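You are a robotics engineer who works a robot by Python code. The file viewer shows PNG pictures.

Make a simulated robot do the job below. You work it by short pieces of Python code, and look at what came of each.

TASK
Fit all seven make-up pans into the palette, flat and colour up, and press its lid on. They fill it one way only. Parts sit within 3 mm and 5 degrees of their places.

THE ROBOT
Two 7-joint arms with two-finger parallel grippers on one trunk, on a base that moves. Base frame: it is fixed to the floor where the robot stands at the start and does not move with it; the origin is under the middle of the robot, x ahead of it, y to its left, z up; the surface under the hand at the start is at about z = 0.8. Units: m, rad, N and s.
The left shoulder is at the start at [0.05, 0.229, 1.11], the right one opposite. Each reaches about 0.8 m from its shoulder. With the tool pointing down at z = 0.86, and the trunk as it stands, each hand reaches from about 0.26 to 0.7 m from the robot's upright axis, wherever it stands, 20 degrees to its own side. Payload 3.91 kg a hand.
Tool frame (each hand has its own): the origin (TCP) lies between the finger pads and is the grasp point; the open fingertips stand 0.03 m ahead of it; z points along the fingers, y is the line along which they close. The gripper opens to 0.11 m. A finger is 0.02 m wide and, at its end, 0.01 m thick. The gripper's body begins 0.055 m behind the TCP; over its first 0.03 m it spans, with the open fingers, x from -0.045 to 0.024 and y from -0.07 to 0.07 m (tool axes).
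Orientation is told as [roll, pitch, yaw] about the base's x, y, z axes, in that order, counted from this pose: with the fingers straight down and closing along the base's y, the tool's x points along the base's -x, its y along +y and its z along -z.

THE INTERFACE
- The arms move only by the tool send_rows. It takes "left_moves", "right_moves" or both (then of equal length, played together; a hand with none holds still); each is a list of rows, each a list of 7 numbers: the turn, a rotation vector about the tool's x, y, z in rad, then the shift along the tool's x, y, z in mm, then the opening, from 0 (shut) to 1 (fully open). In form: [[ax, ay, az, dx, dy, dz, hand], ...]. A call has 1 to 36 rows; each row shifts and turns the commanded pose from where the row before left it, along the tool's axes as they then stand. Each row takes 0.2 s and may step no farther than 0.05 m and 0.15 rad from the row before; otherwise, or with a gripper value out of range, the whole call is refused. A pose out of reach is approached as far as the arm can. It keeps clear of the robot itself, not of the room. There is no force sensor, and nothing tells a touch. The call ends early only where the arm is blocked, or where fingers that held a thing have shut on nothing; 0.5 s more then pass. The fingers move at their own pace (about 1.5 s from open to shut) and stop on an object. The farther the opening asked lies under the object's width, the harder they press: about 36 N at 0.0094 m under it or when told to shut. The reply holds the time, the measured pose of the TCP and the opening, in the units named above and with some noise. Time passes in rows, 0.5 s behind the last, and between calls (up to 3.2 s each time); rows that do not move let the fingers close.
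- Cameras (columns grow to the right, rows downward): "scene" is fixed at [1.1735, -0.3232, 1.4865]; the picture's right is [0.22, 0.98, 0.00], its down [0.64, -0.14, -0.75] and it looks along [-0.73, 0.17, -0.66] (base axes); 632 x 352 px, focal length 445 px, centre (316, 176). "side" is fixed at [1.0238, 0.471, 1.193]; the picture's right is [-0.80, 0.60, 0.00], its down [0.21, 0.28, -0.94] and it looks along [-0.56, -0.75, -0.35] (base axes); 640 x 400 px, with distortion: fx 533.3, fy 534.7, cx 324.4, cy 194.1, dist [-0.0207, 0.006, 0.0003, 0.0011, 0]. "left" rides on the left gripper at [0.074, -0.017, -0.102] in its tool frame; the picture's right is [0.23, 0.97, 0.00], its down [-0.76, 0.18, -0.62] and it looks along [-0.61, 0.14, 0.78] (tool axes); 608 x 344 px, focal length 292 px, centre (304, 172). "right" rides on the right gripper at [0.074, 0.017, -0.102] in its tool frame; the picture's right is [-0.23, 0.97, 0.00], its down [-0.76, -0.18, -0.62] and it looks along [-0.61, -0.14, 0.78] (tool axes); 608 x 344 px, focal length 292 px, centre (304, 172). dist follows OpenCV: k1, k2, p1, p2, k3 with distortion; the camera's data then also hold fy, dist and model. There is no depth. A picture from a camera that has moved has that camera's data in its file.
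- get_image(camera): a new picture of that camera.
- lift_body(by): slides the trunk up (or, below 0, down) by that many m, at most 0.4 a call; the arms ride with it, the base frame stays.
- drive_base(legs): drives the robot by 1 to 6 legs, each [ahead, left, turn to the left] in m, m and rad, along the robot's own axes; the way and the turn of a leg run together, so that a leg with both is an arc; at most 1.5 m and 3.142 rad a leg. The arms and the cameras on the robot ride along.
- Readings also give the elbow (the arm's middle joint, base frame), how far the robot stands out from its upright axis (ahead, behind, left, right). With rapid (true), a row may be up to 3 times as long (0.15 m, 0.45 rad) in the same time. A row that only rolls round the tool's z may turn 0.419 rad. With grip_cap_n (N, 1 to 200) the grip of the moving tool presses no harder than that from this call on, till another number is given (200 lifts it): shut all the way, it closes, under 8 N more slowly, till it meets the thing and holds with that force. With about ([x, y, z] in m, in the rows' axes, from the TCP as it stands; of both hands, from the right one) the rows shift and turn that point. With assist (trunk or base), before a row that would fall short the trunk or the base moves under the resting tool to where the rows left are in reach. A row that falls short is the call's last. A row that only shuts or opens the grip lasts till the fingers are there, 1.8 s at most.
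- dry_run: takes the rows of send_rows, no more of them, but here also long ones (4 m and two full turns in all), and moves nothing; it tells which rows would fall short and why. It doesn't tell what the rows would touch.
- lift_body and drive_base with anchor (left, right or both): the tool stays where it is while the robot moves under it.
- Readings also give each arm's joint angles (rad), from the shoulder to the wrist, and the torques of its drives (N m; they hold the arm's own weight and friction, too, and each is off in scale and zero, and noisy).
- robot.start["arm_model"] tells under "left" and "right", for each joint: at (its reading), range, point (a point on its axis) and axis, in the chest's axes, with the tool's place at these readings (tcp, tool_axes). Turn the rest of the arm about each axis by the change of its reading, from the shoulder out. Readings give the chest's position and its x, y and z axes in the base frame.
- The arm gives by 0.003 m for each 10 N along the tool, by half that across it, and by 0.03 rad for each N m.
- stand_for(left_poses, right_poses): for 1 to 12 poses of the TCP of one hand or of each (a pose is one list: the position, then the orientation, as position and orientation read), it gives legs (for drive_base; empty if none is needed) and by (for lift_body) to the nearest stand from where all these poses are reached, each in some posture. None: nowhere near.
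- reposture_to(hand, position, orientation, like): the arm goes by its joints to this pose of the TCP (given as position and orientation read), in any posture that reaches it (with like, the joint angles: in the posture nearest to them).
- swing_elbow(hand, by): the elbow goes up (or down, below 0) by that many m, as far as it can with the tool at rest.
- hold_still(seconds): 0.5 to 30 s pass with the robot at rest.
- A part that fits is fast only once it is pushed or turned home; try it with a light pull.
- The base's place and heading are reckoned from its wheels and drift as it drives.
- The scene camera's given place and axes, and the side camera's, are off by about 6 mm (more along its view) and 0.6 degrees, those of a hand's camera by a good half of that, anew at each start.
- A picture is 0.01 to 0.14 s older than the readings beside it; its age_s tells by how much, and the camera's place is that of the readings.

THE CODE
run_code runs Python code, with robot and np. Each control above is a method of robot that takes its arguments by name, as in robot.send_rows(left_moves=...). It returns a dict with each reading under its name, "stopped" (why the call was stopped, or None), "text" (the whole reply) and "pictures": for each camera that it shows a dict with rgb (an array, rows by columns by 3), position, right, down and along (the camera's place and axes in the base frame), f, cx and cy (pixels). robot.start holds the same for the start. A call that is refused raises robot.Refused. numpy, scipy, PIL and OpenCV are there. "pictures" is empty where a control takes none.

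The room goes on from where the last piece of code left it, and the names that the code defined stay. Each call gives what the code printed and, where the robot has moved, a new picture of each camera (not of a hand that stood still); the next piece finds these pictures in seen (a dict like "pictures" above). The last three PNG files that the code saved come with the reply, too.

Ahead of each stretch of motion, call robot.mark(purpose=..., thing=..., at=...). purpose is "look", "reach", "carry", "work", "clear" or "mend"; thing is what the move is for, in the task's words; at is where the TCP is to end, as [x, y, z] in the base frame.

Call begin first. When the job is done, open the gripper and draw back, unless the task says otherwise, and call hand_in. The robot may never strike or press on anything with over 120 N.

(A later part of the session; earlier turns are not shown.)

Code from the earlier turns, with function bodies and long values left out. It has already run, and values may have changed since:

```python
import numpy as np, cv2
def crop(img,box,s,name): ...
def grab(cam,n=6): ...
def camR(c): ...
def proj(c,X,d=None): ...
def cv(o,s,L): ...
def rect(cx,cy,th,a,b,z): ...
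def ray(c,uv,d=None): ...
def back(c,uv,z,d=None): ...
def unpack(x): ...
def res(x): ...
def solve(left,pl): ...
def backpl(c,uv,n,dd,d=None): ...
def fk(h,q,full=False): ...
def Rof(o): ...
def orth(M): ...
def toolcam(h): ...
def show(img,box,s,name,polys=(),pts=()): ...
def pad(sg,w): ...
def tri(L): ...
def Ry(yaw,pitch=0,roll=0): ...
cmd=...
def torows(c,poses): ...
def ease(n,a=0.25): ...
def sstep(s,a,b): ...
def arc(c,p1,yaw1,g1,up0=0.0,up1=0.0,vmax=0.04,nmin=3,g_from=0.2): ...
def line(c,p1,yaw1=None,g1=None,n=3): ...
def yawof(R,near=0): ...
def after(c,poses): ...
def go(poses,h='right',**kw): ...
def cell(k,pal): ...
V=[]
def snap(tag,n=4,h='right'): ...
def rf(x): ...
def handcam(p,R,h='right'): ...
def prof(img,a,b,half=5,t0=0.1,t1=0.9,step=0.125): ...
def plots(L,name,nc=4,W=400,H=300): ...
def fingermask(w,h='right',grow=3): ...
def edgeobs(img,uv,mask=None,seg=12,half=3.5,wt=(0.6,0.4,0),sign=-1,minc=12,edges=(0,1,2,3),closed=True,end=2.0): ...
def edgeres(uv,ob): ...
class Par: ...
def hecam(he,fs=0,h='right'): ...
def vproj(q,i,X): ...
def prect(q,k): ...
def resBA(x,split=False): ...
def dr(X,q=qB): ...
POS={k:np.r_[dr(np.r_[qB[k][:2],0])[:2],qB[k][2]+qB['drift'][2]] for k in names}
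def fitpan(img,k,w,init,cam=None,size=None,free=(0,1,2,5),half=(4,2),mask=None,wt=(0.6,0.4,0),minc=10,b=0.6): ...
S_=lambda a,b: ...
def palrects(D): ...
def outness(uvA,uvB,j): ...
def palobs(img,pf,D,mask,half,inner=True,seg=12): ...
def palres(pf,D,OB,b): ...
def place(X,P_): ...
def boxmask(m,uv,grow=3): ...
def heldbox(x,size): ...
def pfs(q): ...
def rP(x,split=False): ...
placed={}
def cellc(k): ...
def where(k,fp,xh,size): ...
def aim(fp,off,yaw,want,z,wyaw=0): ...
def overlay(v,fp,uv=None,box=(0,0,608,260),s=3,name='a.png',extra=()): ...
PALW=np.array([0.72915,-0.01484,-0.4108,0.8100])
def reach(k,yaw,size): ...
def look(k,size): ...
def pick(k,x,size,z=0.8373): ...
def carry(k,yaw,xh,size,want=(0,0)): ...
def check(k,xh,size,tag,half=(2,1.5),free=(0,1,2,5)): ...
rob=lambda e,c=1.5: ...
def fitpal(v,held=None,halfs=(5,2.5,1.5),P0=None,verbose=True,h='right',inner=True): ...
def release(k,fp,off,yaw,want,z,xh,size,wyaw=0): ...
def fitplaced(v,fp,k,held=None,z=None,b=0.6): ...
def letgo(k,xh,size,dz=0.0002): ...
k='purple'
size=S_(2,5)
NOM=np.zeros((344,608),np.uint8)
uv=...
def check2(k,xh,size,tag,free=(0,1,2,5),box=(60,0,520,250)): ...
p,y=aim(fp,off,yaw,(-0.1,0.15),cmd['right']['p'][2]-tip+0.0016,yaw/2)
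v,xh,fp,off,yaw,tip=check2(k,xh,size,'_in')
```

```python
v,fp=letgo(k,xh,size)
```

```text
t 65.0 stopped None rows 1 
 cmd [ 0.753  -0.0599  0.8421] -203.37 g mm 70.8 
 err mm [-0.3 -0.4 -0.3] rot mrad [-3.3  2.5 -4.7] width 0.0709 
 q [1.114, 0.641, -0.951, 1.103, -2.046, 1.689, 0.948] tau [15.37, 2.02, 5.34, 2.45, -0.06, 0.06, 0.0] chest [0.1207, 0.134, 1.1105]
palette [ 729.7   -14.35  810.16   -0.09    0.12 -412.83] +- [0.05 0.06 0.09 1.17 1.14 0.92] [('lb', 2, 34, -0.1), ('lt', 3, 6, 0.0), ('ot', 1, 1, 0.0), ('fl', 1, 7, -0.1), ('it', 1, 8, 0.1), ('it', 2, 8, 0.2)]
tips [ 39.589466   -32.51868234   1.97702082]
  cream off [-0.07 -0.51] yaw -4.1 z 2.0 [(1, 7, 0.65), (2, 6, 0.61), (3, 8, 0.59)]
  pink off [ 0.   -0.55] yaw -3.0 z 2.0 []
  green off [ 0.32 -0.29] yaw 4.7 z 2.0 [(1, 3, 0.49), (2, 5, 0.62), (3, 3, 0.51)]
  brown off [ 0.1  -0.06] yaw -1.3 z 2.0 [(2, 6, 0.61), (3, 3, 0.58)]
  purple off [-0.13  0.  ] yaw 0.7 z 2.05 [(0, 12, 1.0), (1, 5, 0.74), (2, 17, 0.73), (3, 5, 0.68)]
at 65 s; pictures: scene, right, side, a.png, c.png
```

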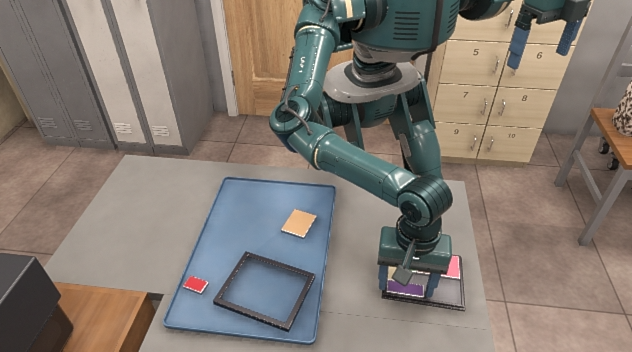

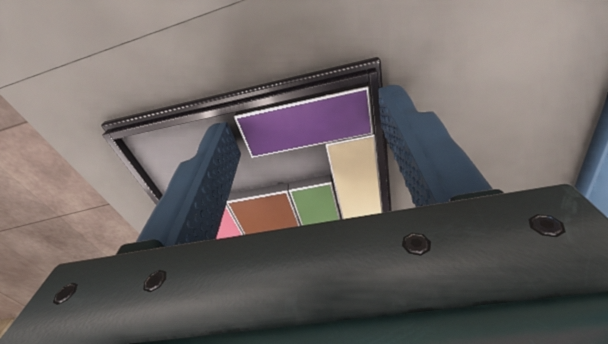

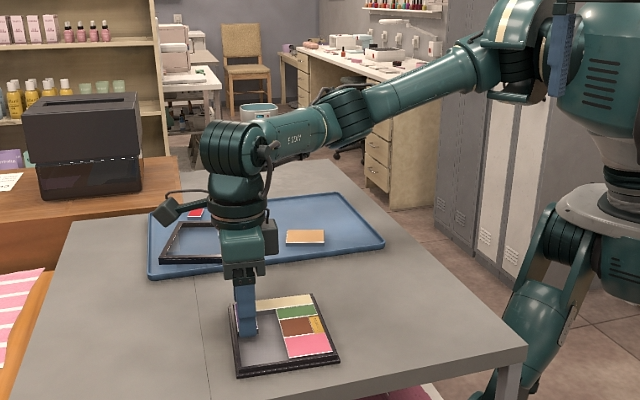

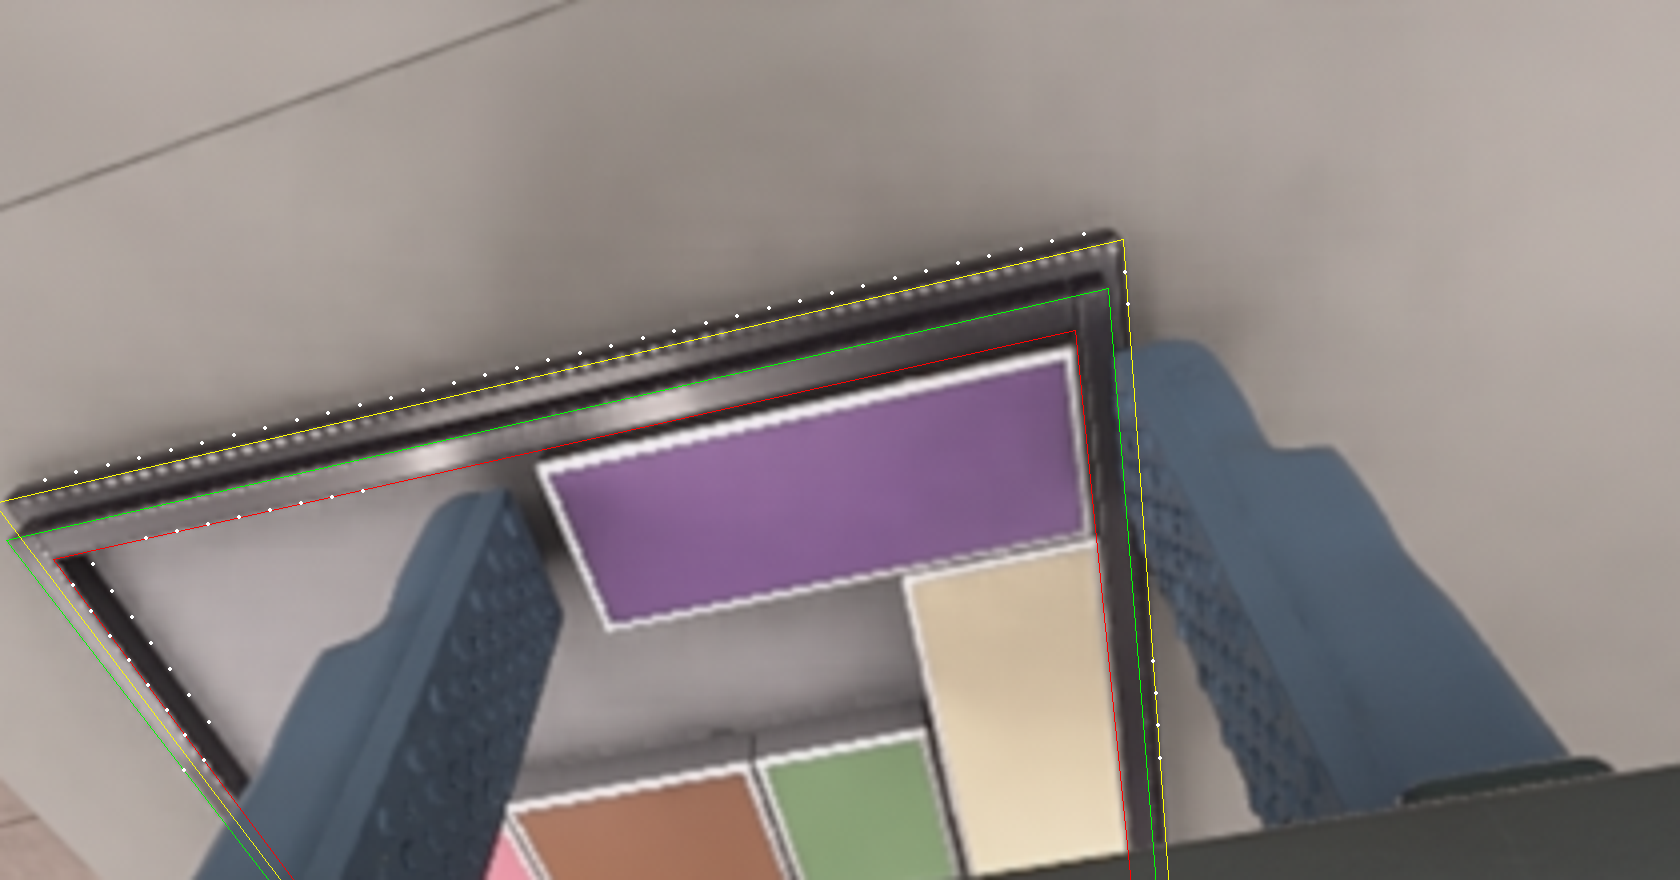

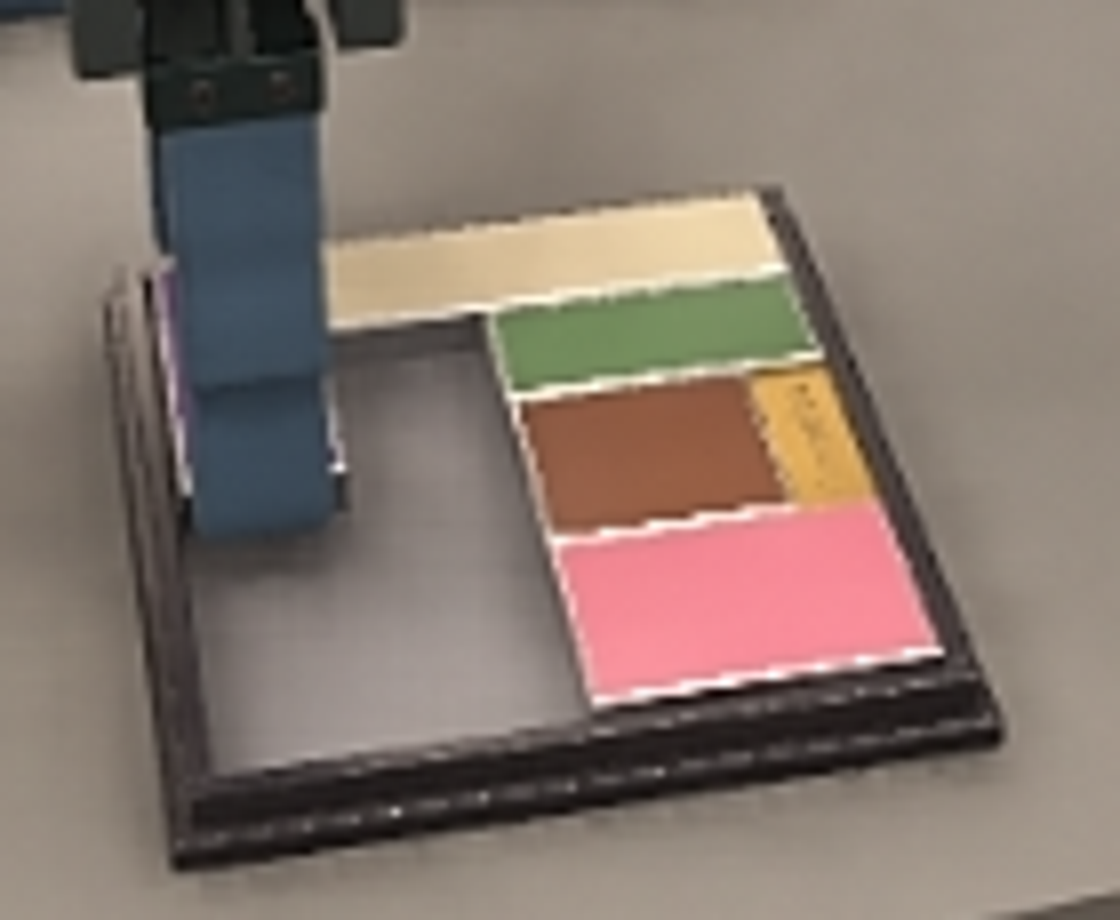

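```python
k='orange';size=S_(5,4)
v,x=reach(k,POS[k][2]-np.pi,size)
```

```text
t 67.9 stopped None rows 13 
 cmd [ 0.5525 -0.2128  0.851 ] -216.19 g mm 62.3 
 err mm [-1.  -0.2 -0.1] rot mrad [ 1.4  0.2 -2.9] width 0.0636 
 q [0.592, 1.55, -0.812, 1.991, -1.676, 1.379, 1.293] tau [6.34, 8.11, 6.25, 0.3, -0.16, 0.1, 0.04] chest [0.1207, 0.134, 1.1105]
orange in tool [ 0.75 -0.26 39.94  0.    0.   -2.35] n [10 14 14 14] rms 0.48
at 68 s; pictures: scene, right, side, a.png
```

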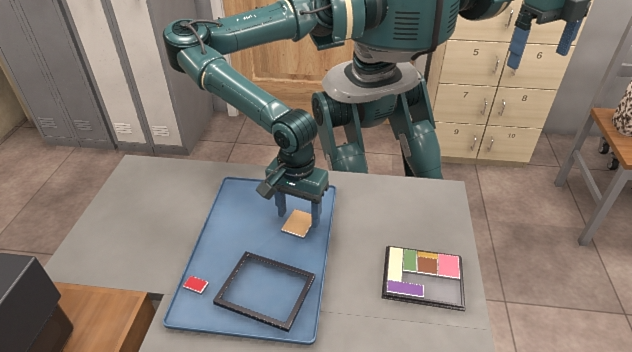

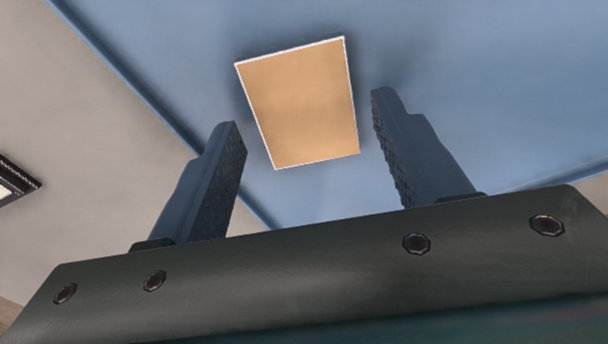

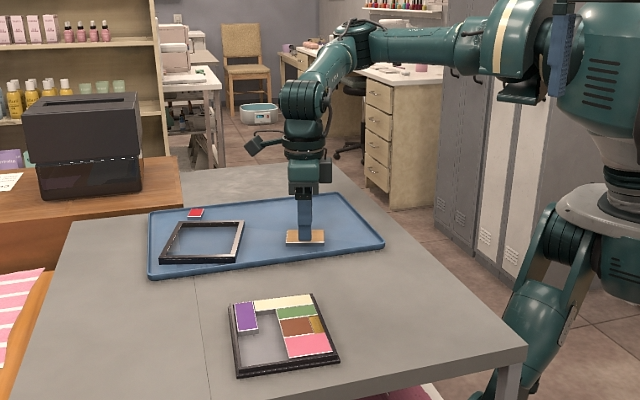

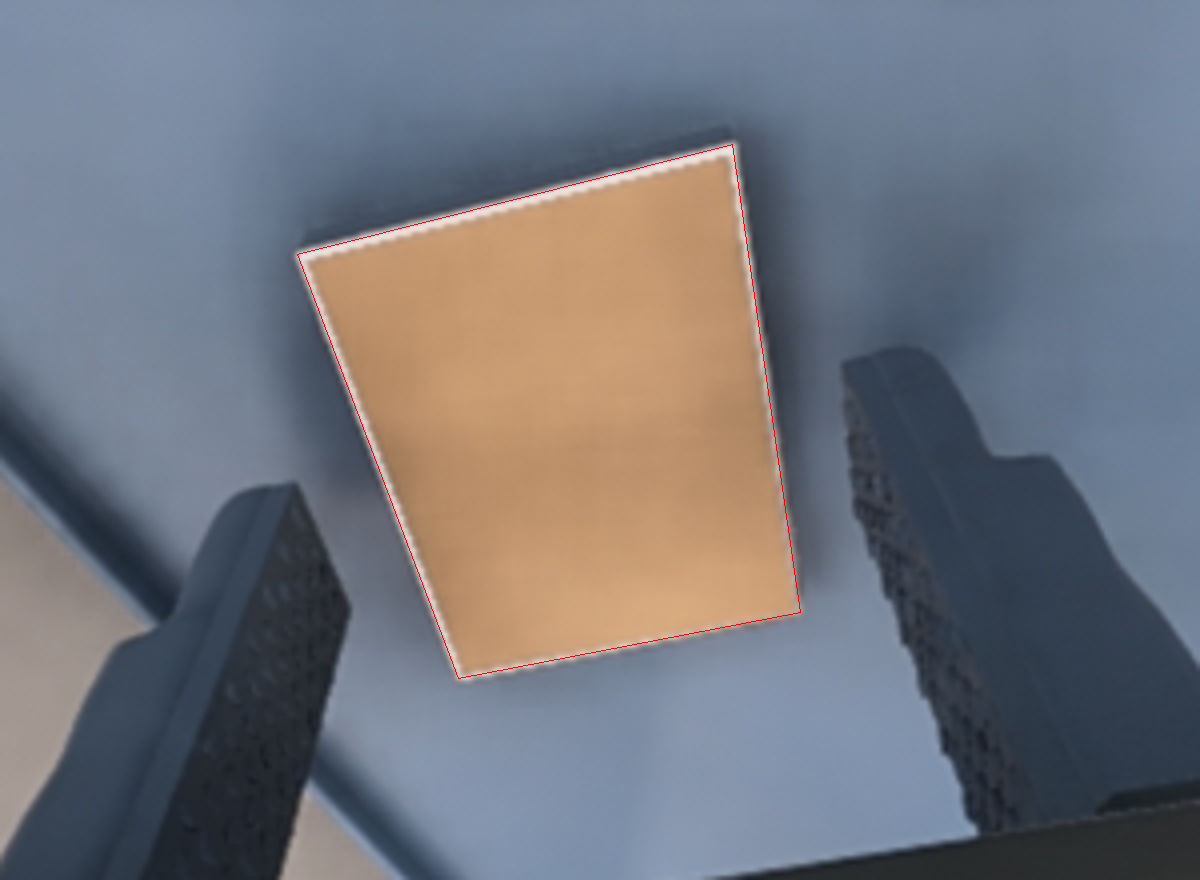

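```python
def pick(k,x,size,z):
    c=cmd['right'];p=c['p']+c['R']@np.r_[x[:2],0];p[2]=z
    T=line(c,p,c['yaw']-x[5],None,3);T+=[T[-1],(T[-1][0],T[-1][1],0.0)]
    r=go(T,grip_cap_n=9);v=snap(k+'_grip')
    xh,uv=fitpan(v['img'],k,r['right_gripper_width'],[0,0,0.0272,0,0,0],size=size,half=(3,1.5),minc=5,wt=(0.7,0.3,0),free=(0,2,5),mask=NOM if size[1]>0.03 else None)
    show(v['img'],(160,0,460,220),4,'c.png',[(uv,'red')])
    assert abs(r['right_gripper_width']-size[1]-0.0005)<0.0012 and abs(xh[0])<0.002
    return xh
def carry(k,yaw,xh,size,want=(0,0),free=(0,1,2,5)):
    c_,s_=np.cos(PALW[2]),np.sin(PALW[2]);w=np.array(want)/1000
    tg=cell(k,PALW)+[c_*w[0]-s_*w[1],s_*w[0]+c_*w[1]]-(Ry(yaw)@np.r_[xh[:2],0])[:2]
    robot.mark(purpose="carry",thing=k+" make-up pan",at=[float(tg[0]),float(tg[1]),0.843])
    go(arc(cmd['right'],[*tg,0.850],yaw,0.0,0.05,0.035,vmax=0.045))
    return check2(k,xh,size,'_over',free=free)
PALW=np.array([0.7294,-0.0144,-0.4115,0.8102])
xh=pick(k,x,size,0.8383)
v,xh,fp,off,yaw,tip=carry(k,PALW[2]-np.pi/2,xh,size,(-0.1,-0.15))
```

```text
t 69.9 stopped None rows 5 
 cmd [ 0.5532 -0.213   0.8383] -216.06 g mm 0.0 
 err mm [-1.  -0.3 -0.7] rot mrad [ 1.4  0.2 -3.3] width 0.051 
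 q [0.576, 1.532, -0.826, 1.972, -1.7, 1.354, 1.29] tau [6.61, 8.63, 6.33, 0.32, -0.08, 0.11, 0.01] chest [0.1207, 0.1341, 1.1105]
orange in tool [-1.03  0.   27.06  0.    0.   -2.37] n [11 15 15 14] rms 0.96
t 74.3 stopped None rows 21 
 cmd [0.7665 0.0058 0.85  ] -113.58 g mm 0.0 
 err mm [ 0.8 -0.1 -0.9] rot mrad [-3.1  0.3 -0.7] width 0.051 
 q [1.227, 0.485, -1.08, 0.962, -2.007, 1.655, -0.559] tau [16.28, 1.37, 5.15, 2.57, -0.07, 0.01, 0.04] chest [0.1207, 0.134, 1.1105]
orange in tool [-0.85  0.13 26.8   0.    0.   -0.45] n [11 15 15 14] rms 0.62
palette [ 729.23  -14.92  810.97    0.21    0.33 -408.56] +- [0.07 0.06 0.11 1.16 1.18 1.15] [('lb', 1, 29, -0.1), ('lt', 2, 8, 0.0), ('ot', 0, 13, 0.1), ('it', 1, 2, 0.2)]
orange off cell mm [0.1  0.42] yaw mrad -3.2 top z [12.3 12.4 12.2 12.1] tips above rim 9.04
  cream off [ 0.17 -0.55] yaw 1.0 z 2.0 []
  pink off [-0.19  0.33] yaw -3.8 z 1.98 [(0, 9, 0.6), (1, 12, 0.52), (3, 4, 0.25)]
  green off [0.02 0.78] yaw 2.2 z 2.0 [(1, 2, 0.61), (2, 2, 0.6)]
  brown off [ 0.07 -1.48] yaw -4.2 z 2.0 [(3, 2, 0.61)]
  purple off [-0.53  0.  ] yaw -1.9 z 2.0 [(0, 2, 0.7), (2, 3, 0.66)]
at 74 s; pictures: scene, right, side, c.png, a.png
```

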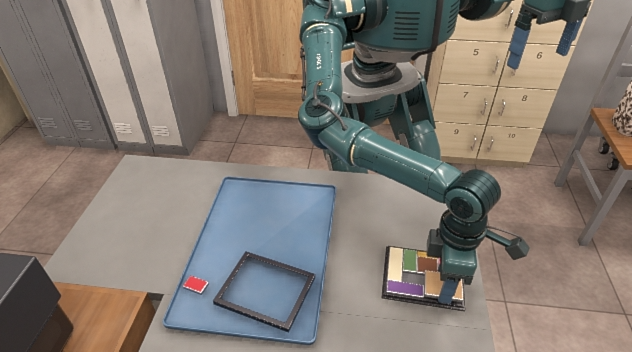

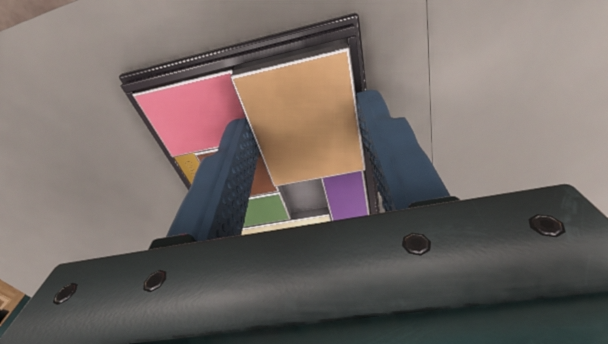

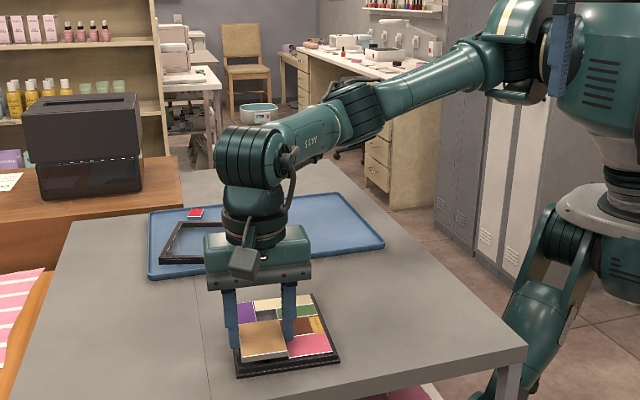

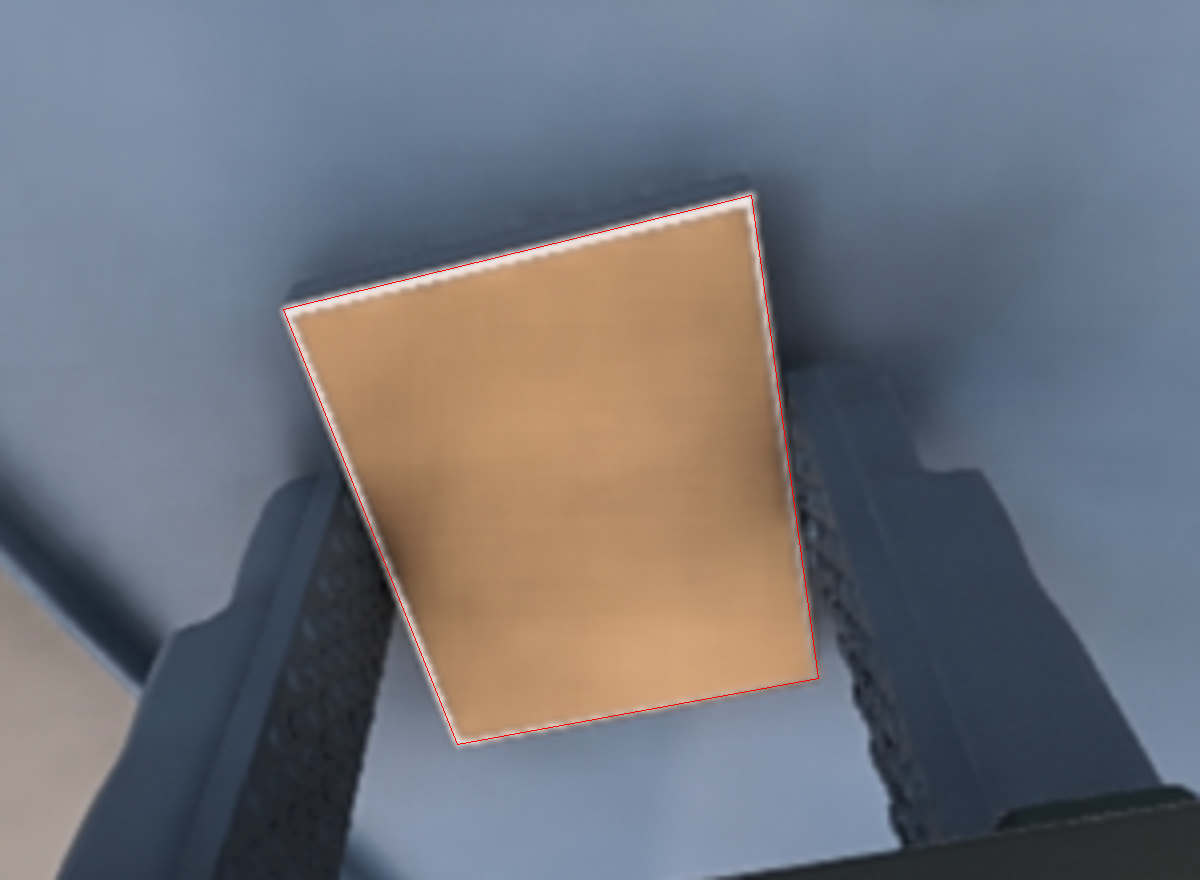

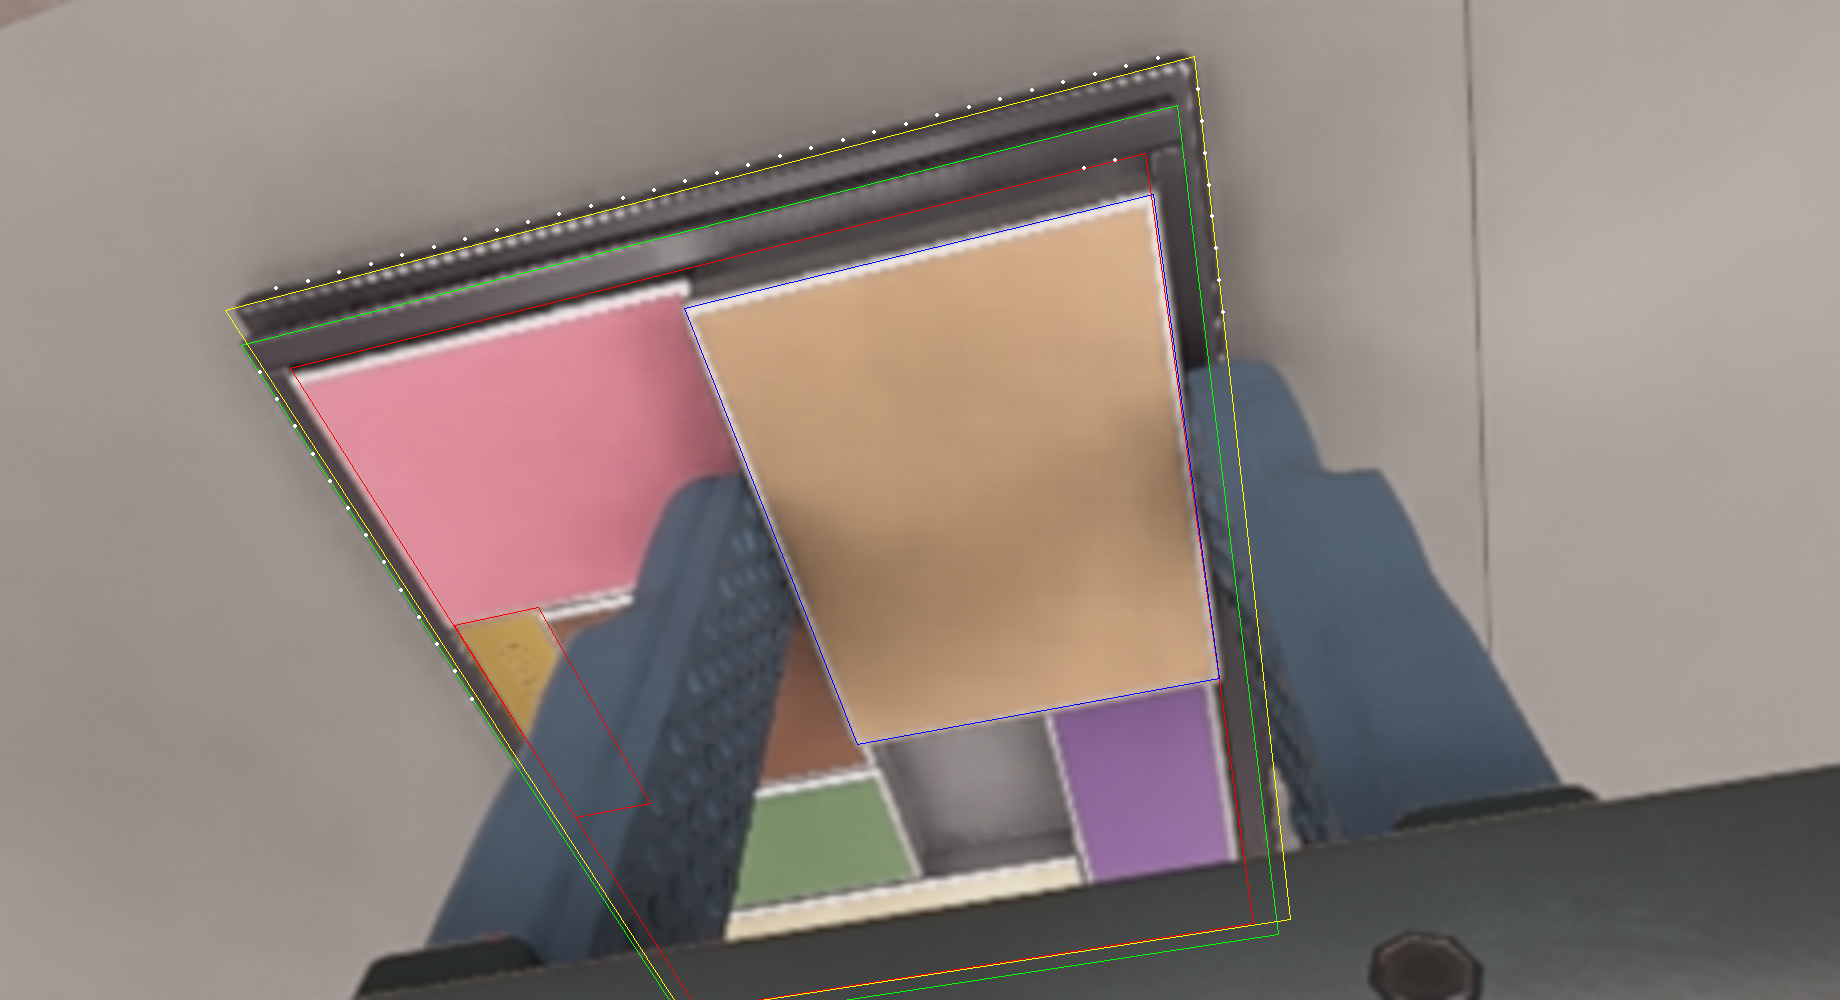

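```python
p,y=aim(fp,off,yaw,(-0.1,0.35),cmd['right']['p'][2]-tip+0.0033,-0.001)
r=go(line(cmd['right'],p,y,None,3))
v,xh,fp,off,yaw,tip=check2(k,xh,size,'_in')
fitpan(v['img'],k,0,xh,size=size,half=(2,1.5),minc=5,wt=(0.7,0.3,0),mask=NOM,free=(0,1,2,3,4,5))
fitpan(V[-2]['img'],k,0,xh,size=size,half=(2,1.5),minc=5,wt=(0.7,0.3,0),mask=NOM,free=(0,1,2,3,4,5))
show(v['side'],(215,280,355,385),9,'c.png')
```

```text
t 75.3 stopped None rows 3 
 cmd [0.7663 0.0059 0.8443] -113.45 g mm 0.0 
 err mm [ 0.6 -1.1 -1.3] rot mrad [-3.5 -0.6 -3.9] width 0.051 
 q [1.22, 0.482, -1.084, 0.956, -2.009, 1.642, -0.56] tau [16.17, 1.5, 5.0, 2.5, -0.03, -0.05, 0.0] chest [0.1207, 0.134, 1.1105]
orange in tool [-0.82  0.14 26.84  0.    0.   -0.15] n [11 15 15 11] rms 0.93
palette [ 729.    -14.71  810.91    0.4     0.08 -409.77] +- [0.08 0.05 0.11 1.16 1.19 1.23] [('lb', 1, 30, 0.0), ('lt', 2, 8, 0.0), ('ot', 0, 14, 0.0)]
orange off cell mm [0.19 0.31] yaw mrad -3.3 top z [6.6 6.7 6.5 6.3] tips above rim 3.34
  cream off [ 0.17 -0.55] yaw 1.0 z 2.0 []
  pink off [-0.2  0.3] yaw -3.0 z 1.98 [(0, 9, 0.61), (1, 13, 0.55), (3, 3, 0.14)]
  green off [0.13 0.73] yaw 5.6 z 2.0 [(1, 2, 0.61), (2, 2, 0.6)]
  brown off [-0.14 -1.44] yaw -8.1 z 2.0 [(2, 1, 0.6), (3, 2, 0.61)]
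  purple off [-0.53  0.01] yaw -8.0 z 2.01 [(0, 3, 0.75), (2, 3, 0.75)]
orange in tool [-0.95  0.12 27.11 -2.88 -7.73 -0.68] n [11 15 15 11] rms 0.7
orange in tool [-0.87  0.11 26.84 -4.15 -2.24 -1.13] n [11 15 15 14] rms 0.55
at 75 s; pictures: scene, right, side, a.png, c.png
```

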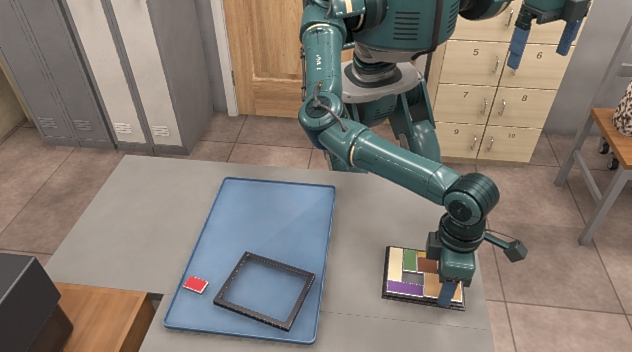

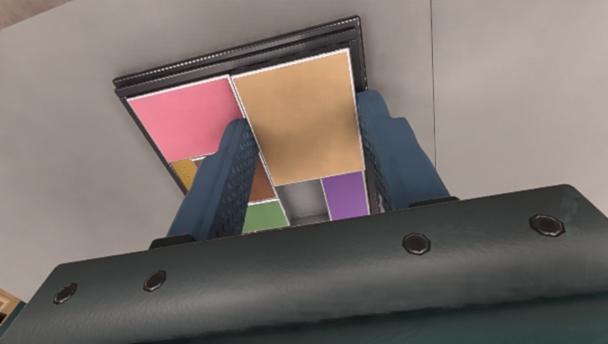

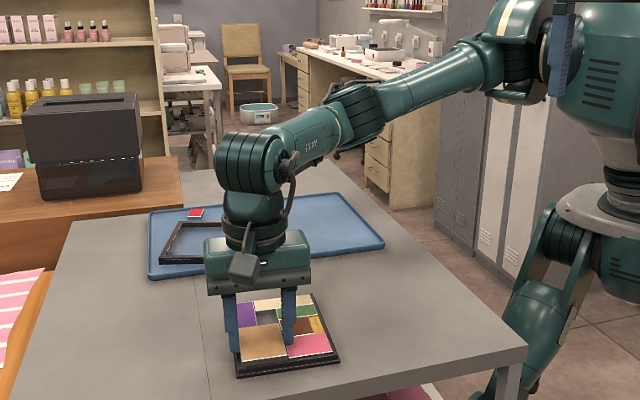

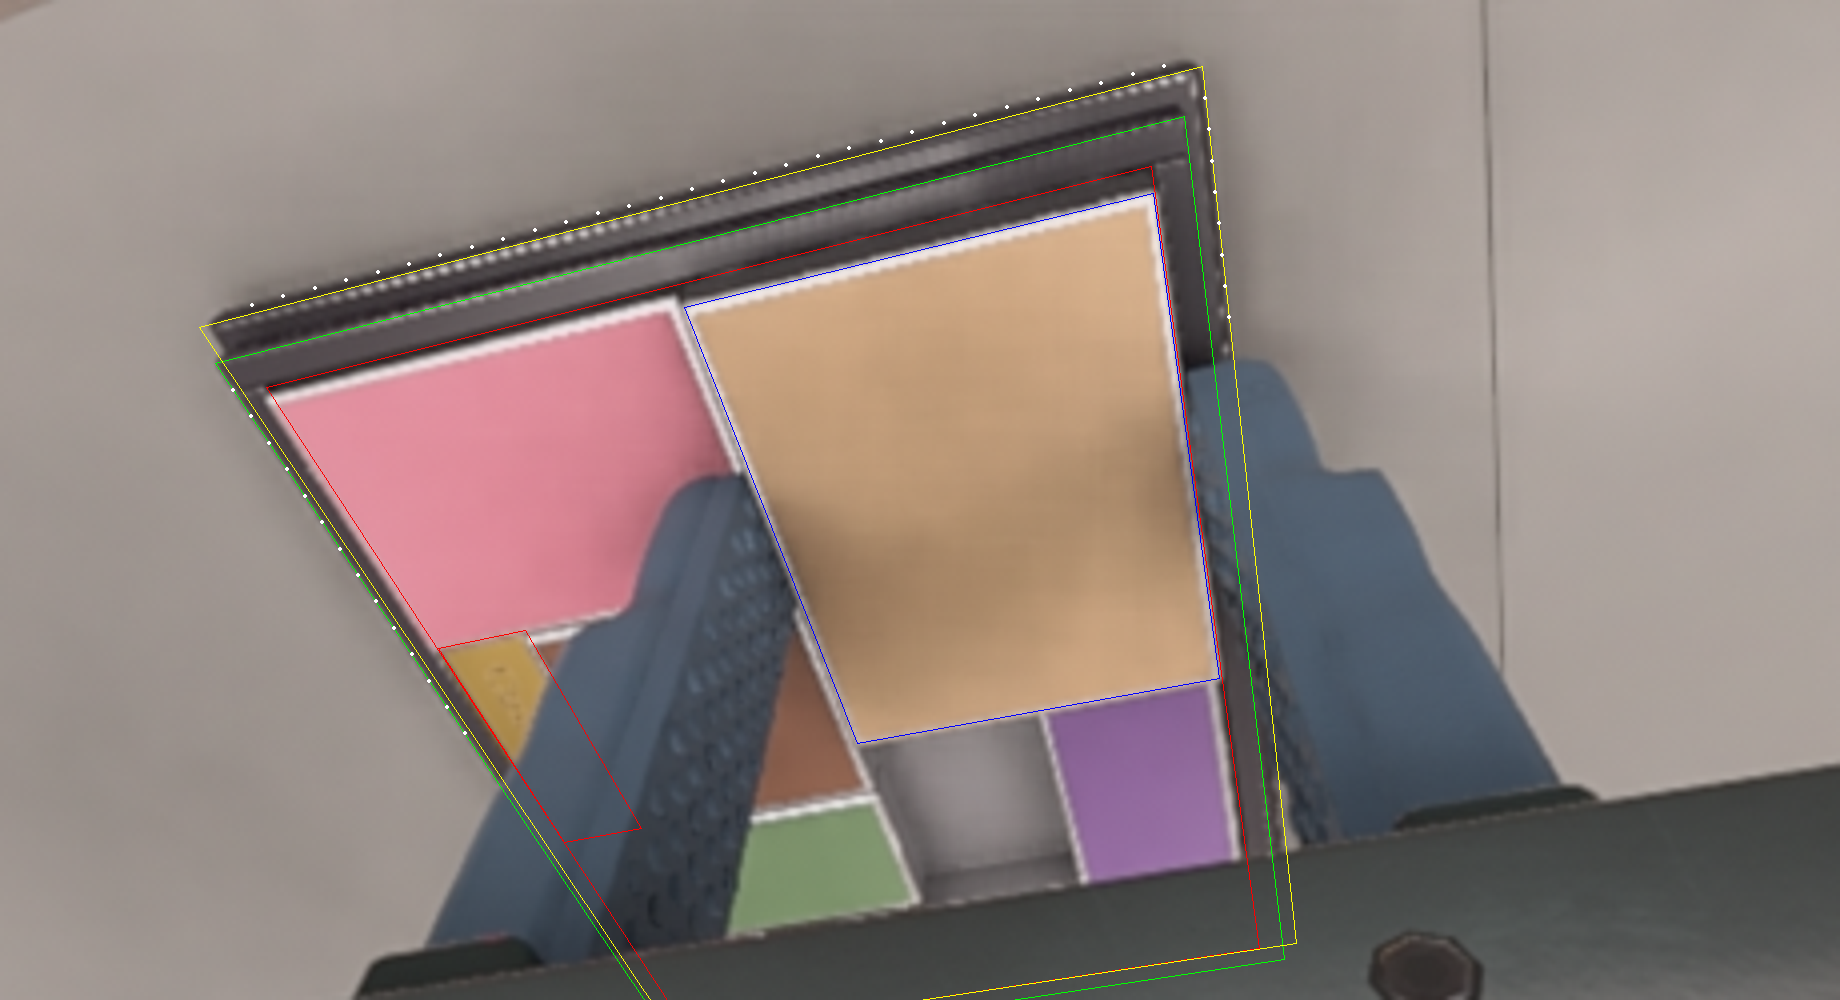

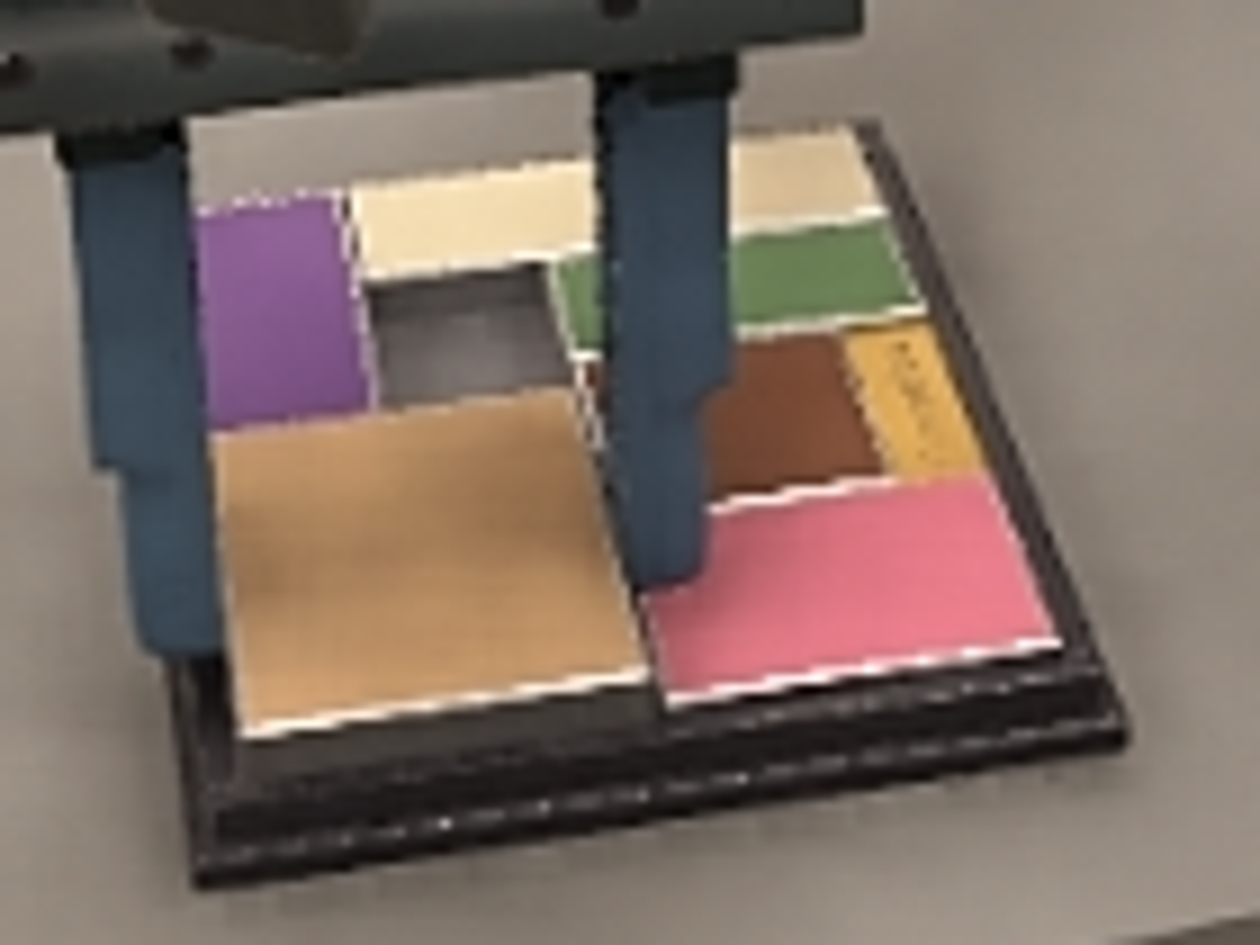

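```python
v,fp=letgo(k,xh,size)
```

```text
t 75.9 stopped None rows 1 
 cmd [0.7663 0.0059 0.8443] -113.45 g mm 57.8 
 err mm [ 0.6 -1.2 -1.6] rot mrad [-3.5 -0.6 -3.9] width 0.058 
 q [1.22, 0.483, -1.084, 0.956, -2.009, 1.642, -0.56] tau [16.7, 0.59, 5.02, 2.22, -0.05, 0.05, 0.02] chest [0.1207, 0.134, 1.1105]
palette [ 729.    -14.58  811.12    0.61    0.16 -410.28] +- [0.06 0.05 0.11 1.16 1.19 0.98] [('lb', 1, 31, -0.0), ('lt', 2, 11, 0.1), ('ot', 0, 13, 0.0)]
tips [26.08770449 33.51849789  3.13751142]
  cream off [ 0.17 -0.55] yaw 1.0 z 2.0 []
  pink off [-0.14  0.32] yaw -0.9 z 1.99 [(0, 9, 0.58), (1, 13, 0.56), (2, 8, 0.59), (3, 2, 0.1)]
  green off [0.03 0.97] yaw -5.1 z 2.0 [(1, 3, 0.59), (2, 2, 0.6)]
  brown off [-0.2  -1.52] yaw -3.7 z 2.0 [(2, 6, 0.61), (3, 3, 0.62)]
  purple off [-0.42  0.4 ] yaw -4.0 z 2.01 [(0, 4, 0.77), (1, 5, 0.61), (2, 4, 0.73)]
  orange off [0.17 0.28] yaw -0.1 z 2.02 [(0, 14, 0.68), (1, 14, 0.6), (2, 15, 0.69), (3, 10, 0.62)]
at 76 s; pictures: scene, right, side, a.png, c.png
```

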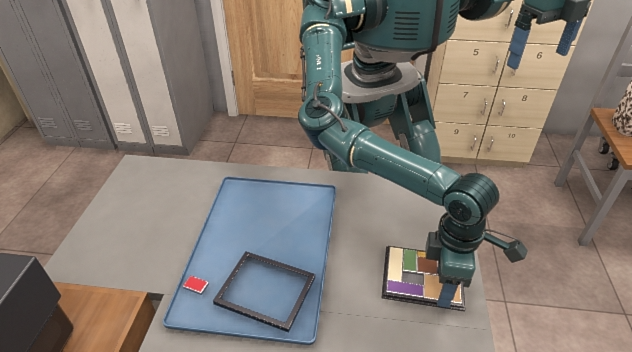

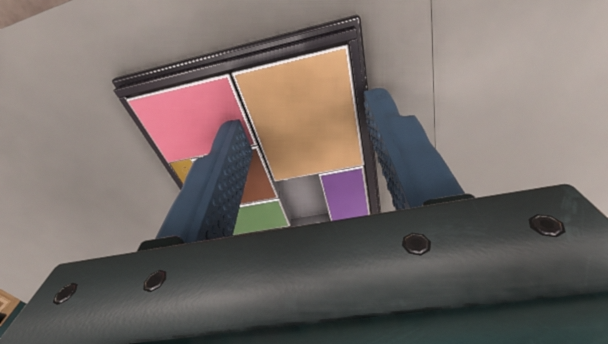

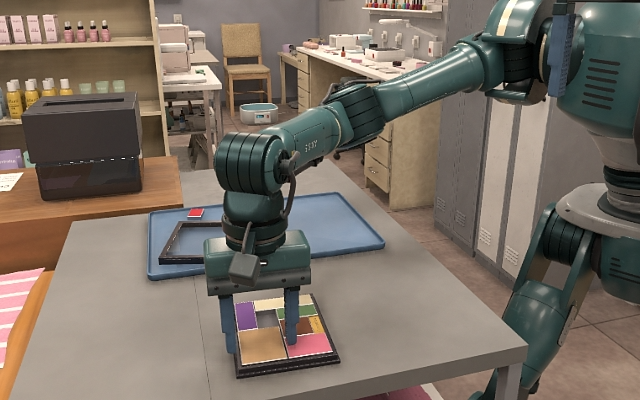

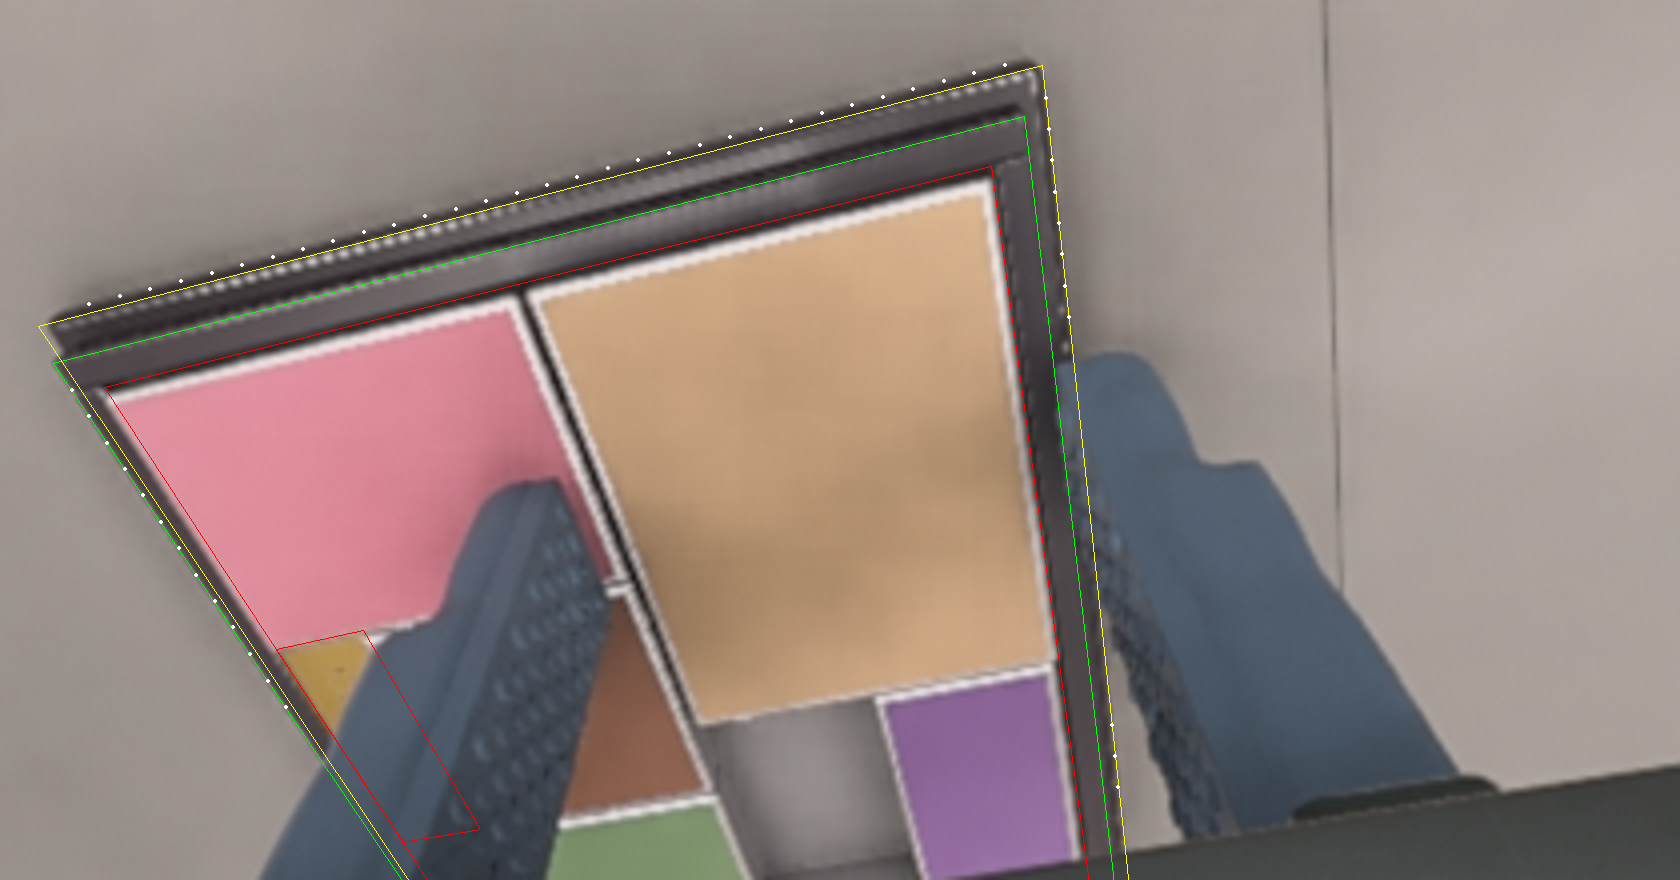

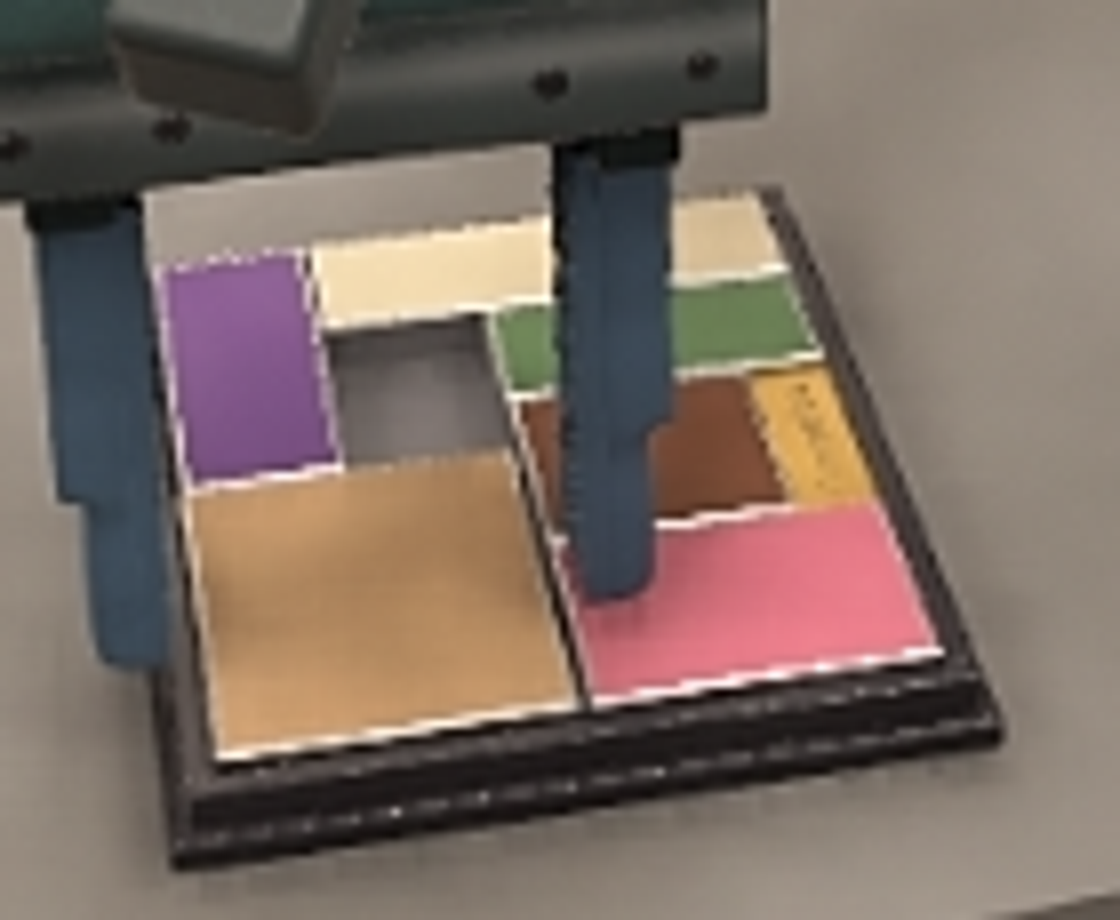

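```python
k='red';size=S_(3,2)
v,x=reach(k,POS[k][2]-np.pi/2,size)
```

```text
t 80.7 stopped None rows 22 
 cmd [ 0.6577 -0.4232  0.851 ] -123.98 g mm 36.4 
 err mm [ 0.3 -0.7 -1.5] rot mrad [3.3 1.4 5.8] width 0.0372 
 q [0.958, 1.295, -0.939, 0.935, -1.719, 1.51, -1.173] tau [9.51, 7.81, 5.25, 0.34, -0.08, 0.01, -0.02] chest [0.1207, 0.134, 1.1105]
red in tool [ 0.23 -0.08 38.84  0.    0.   14.54] n [5 8 6 8] rms 0.88
at 81 s; pictures: scene, right, side, a.png
```

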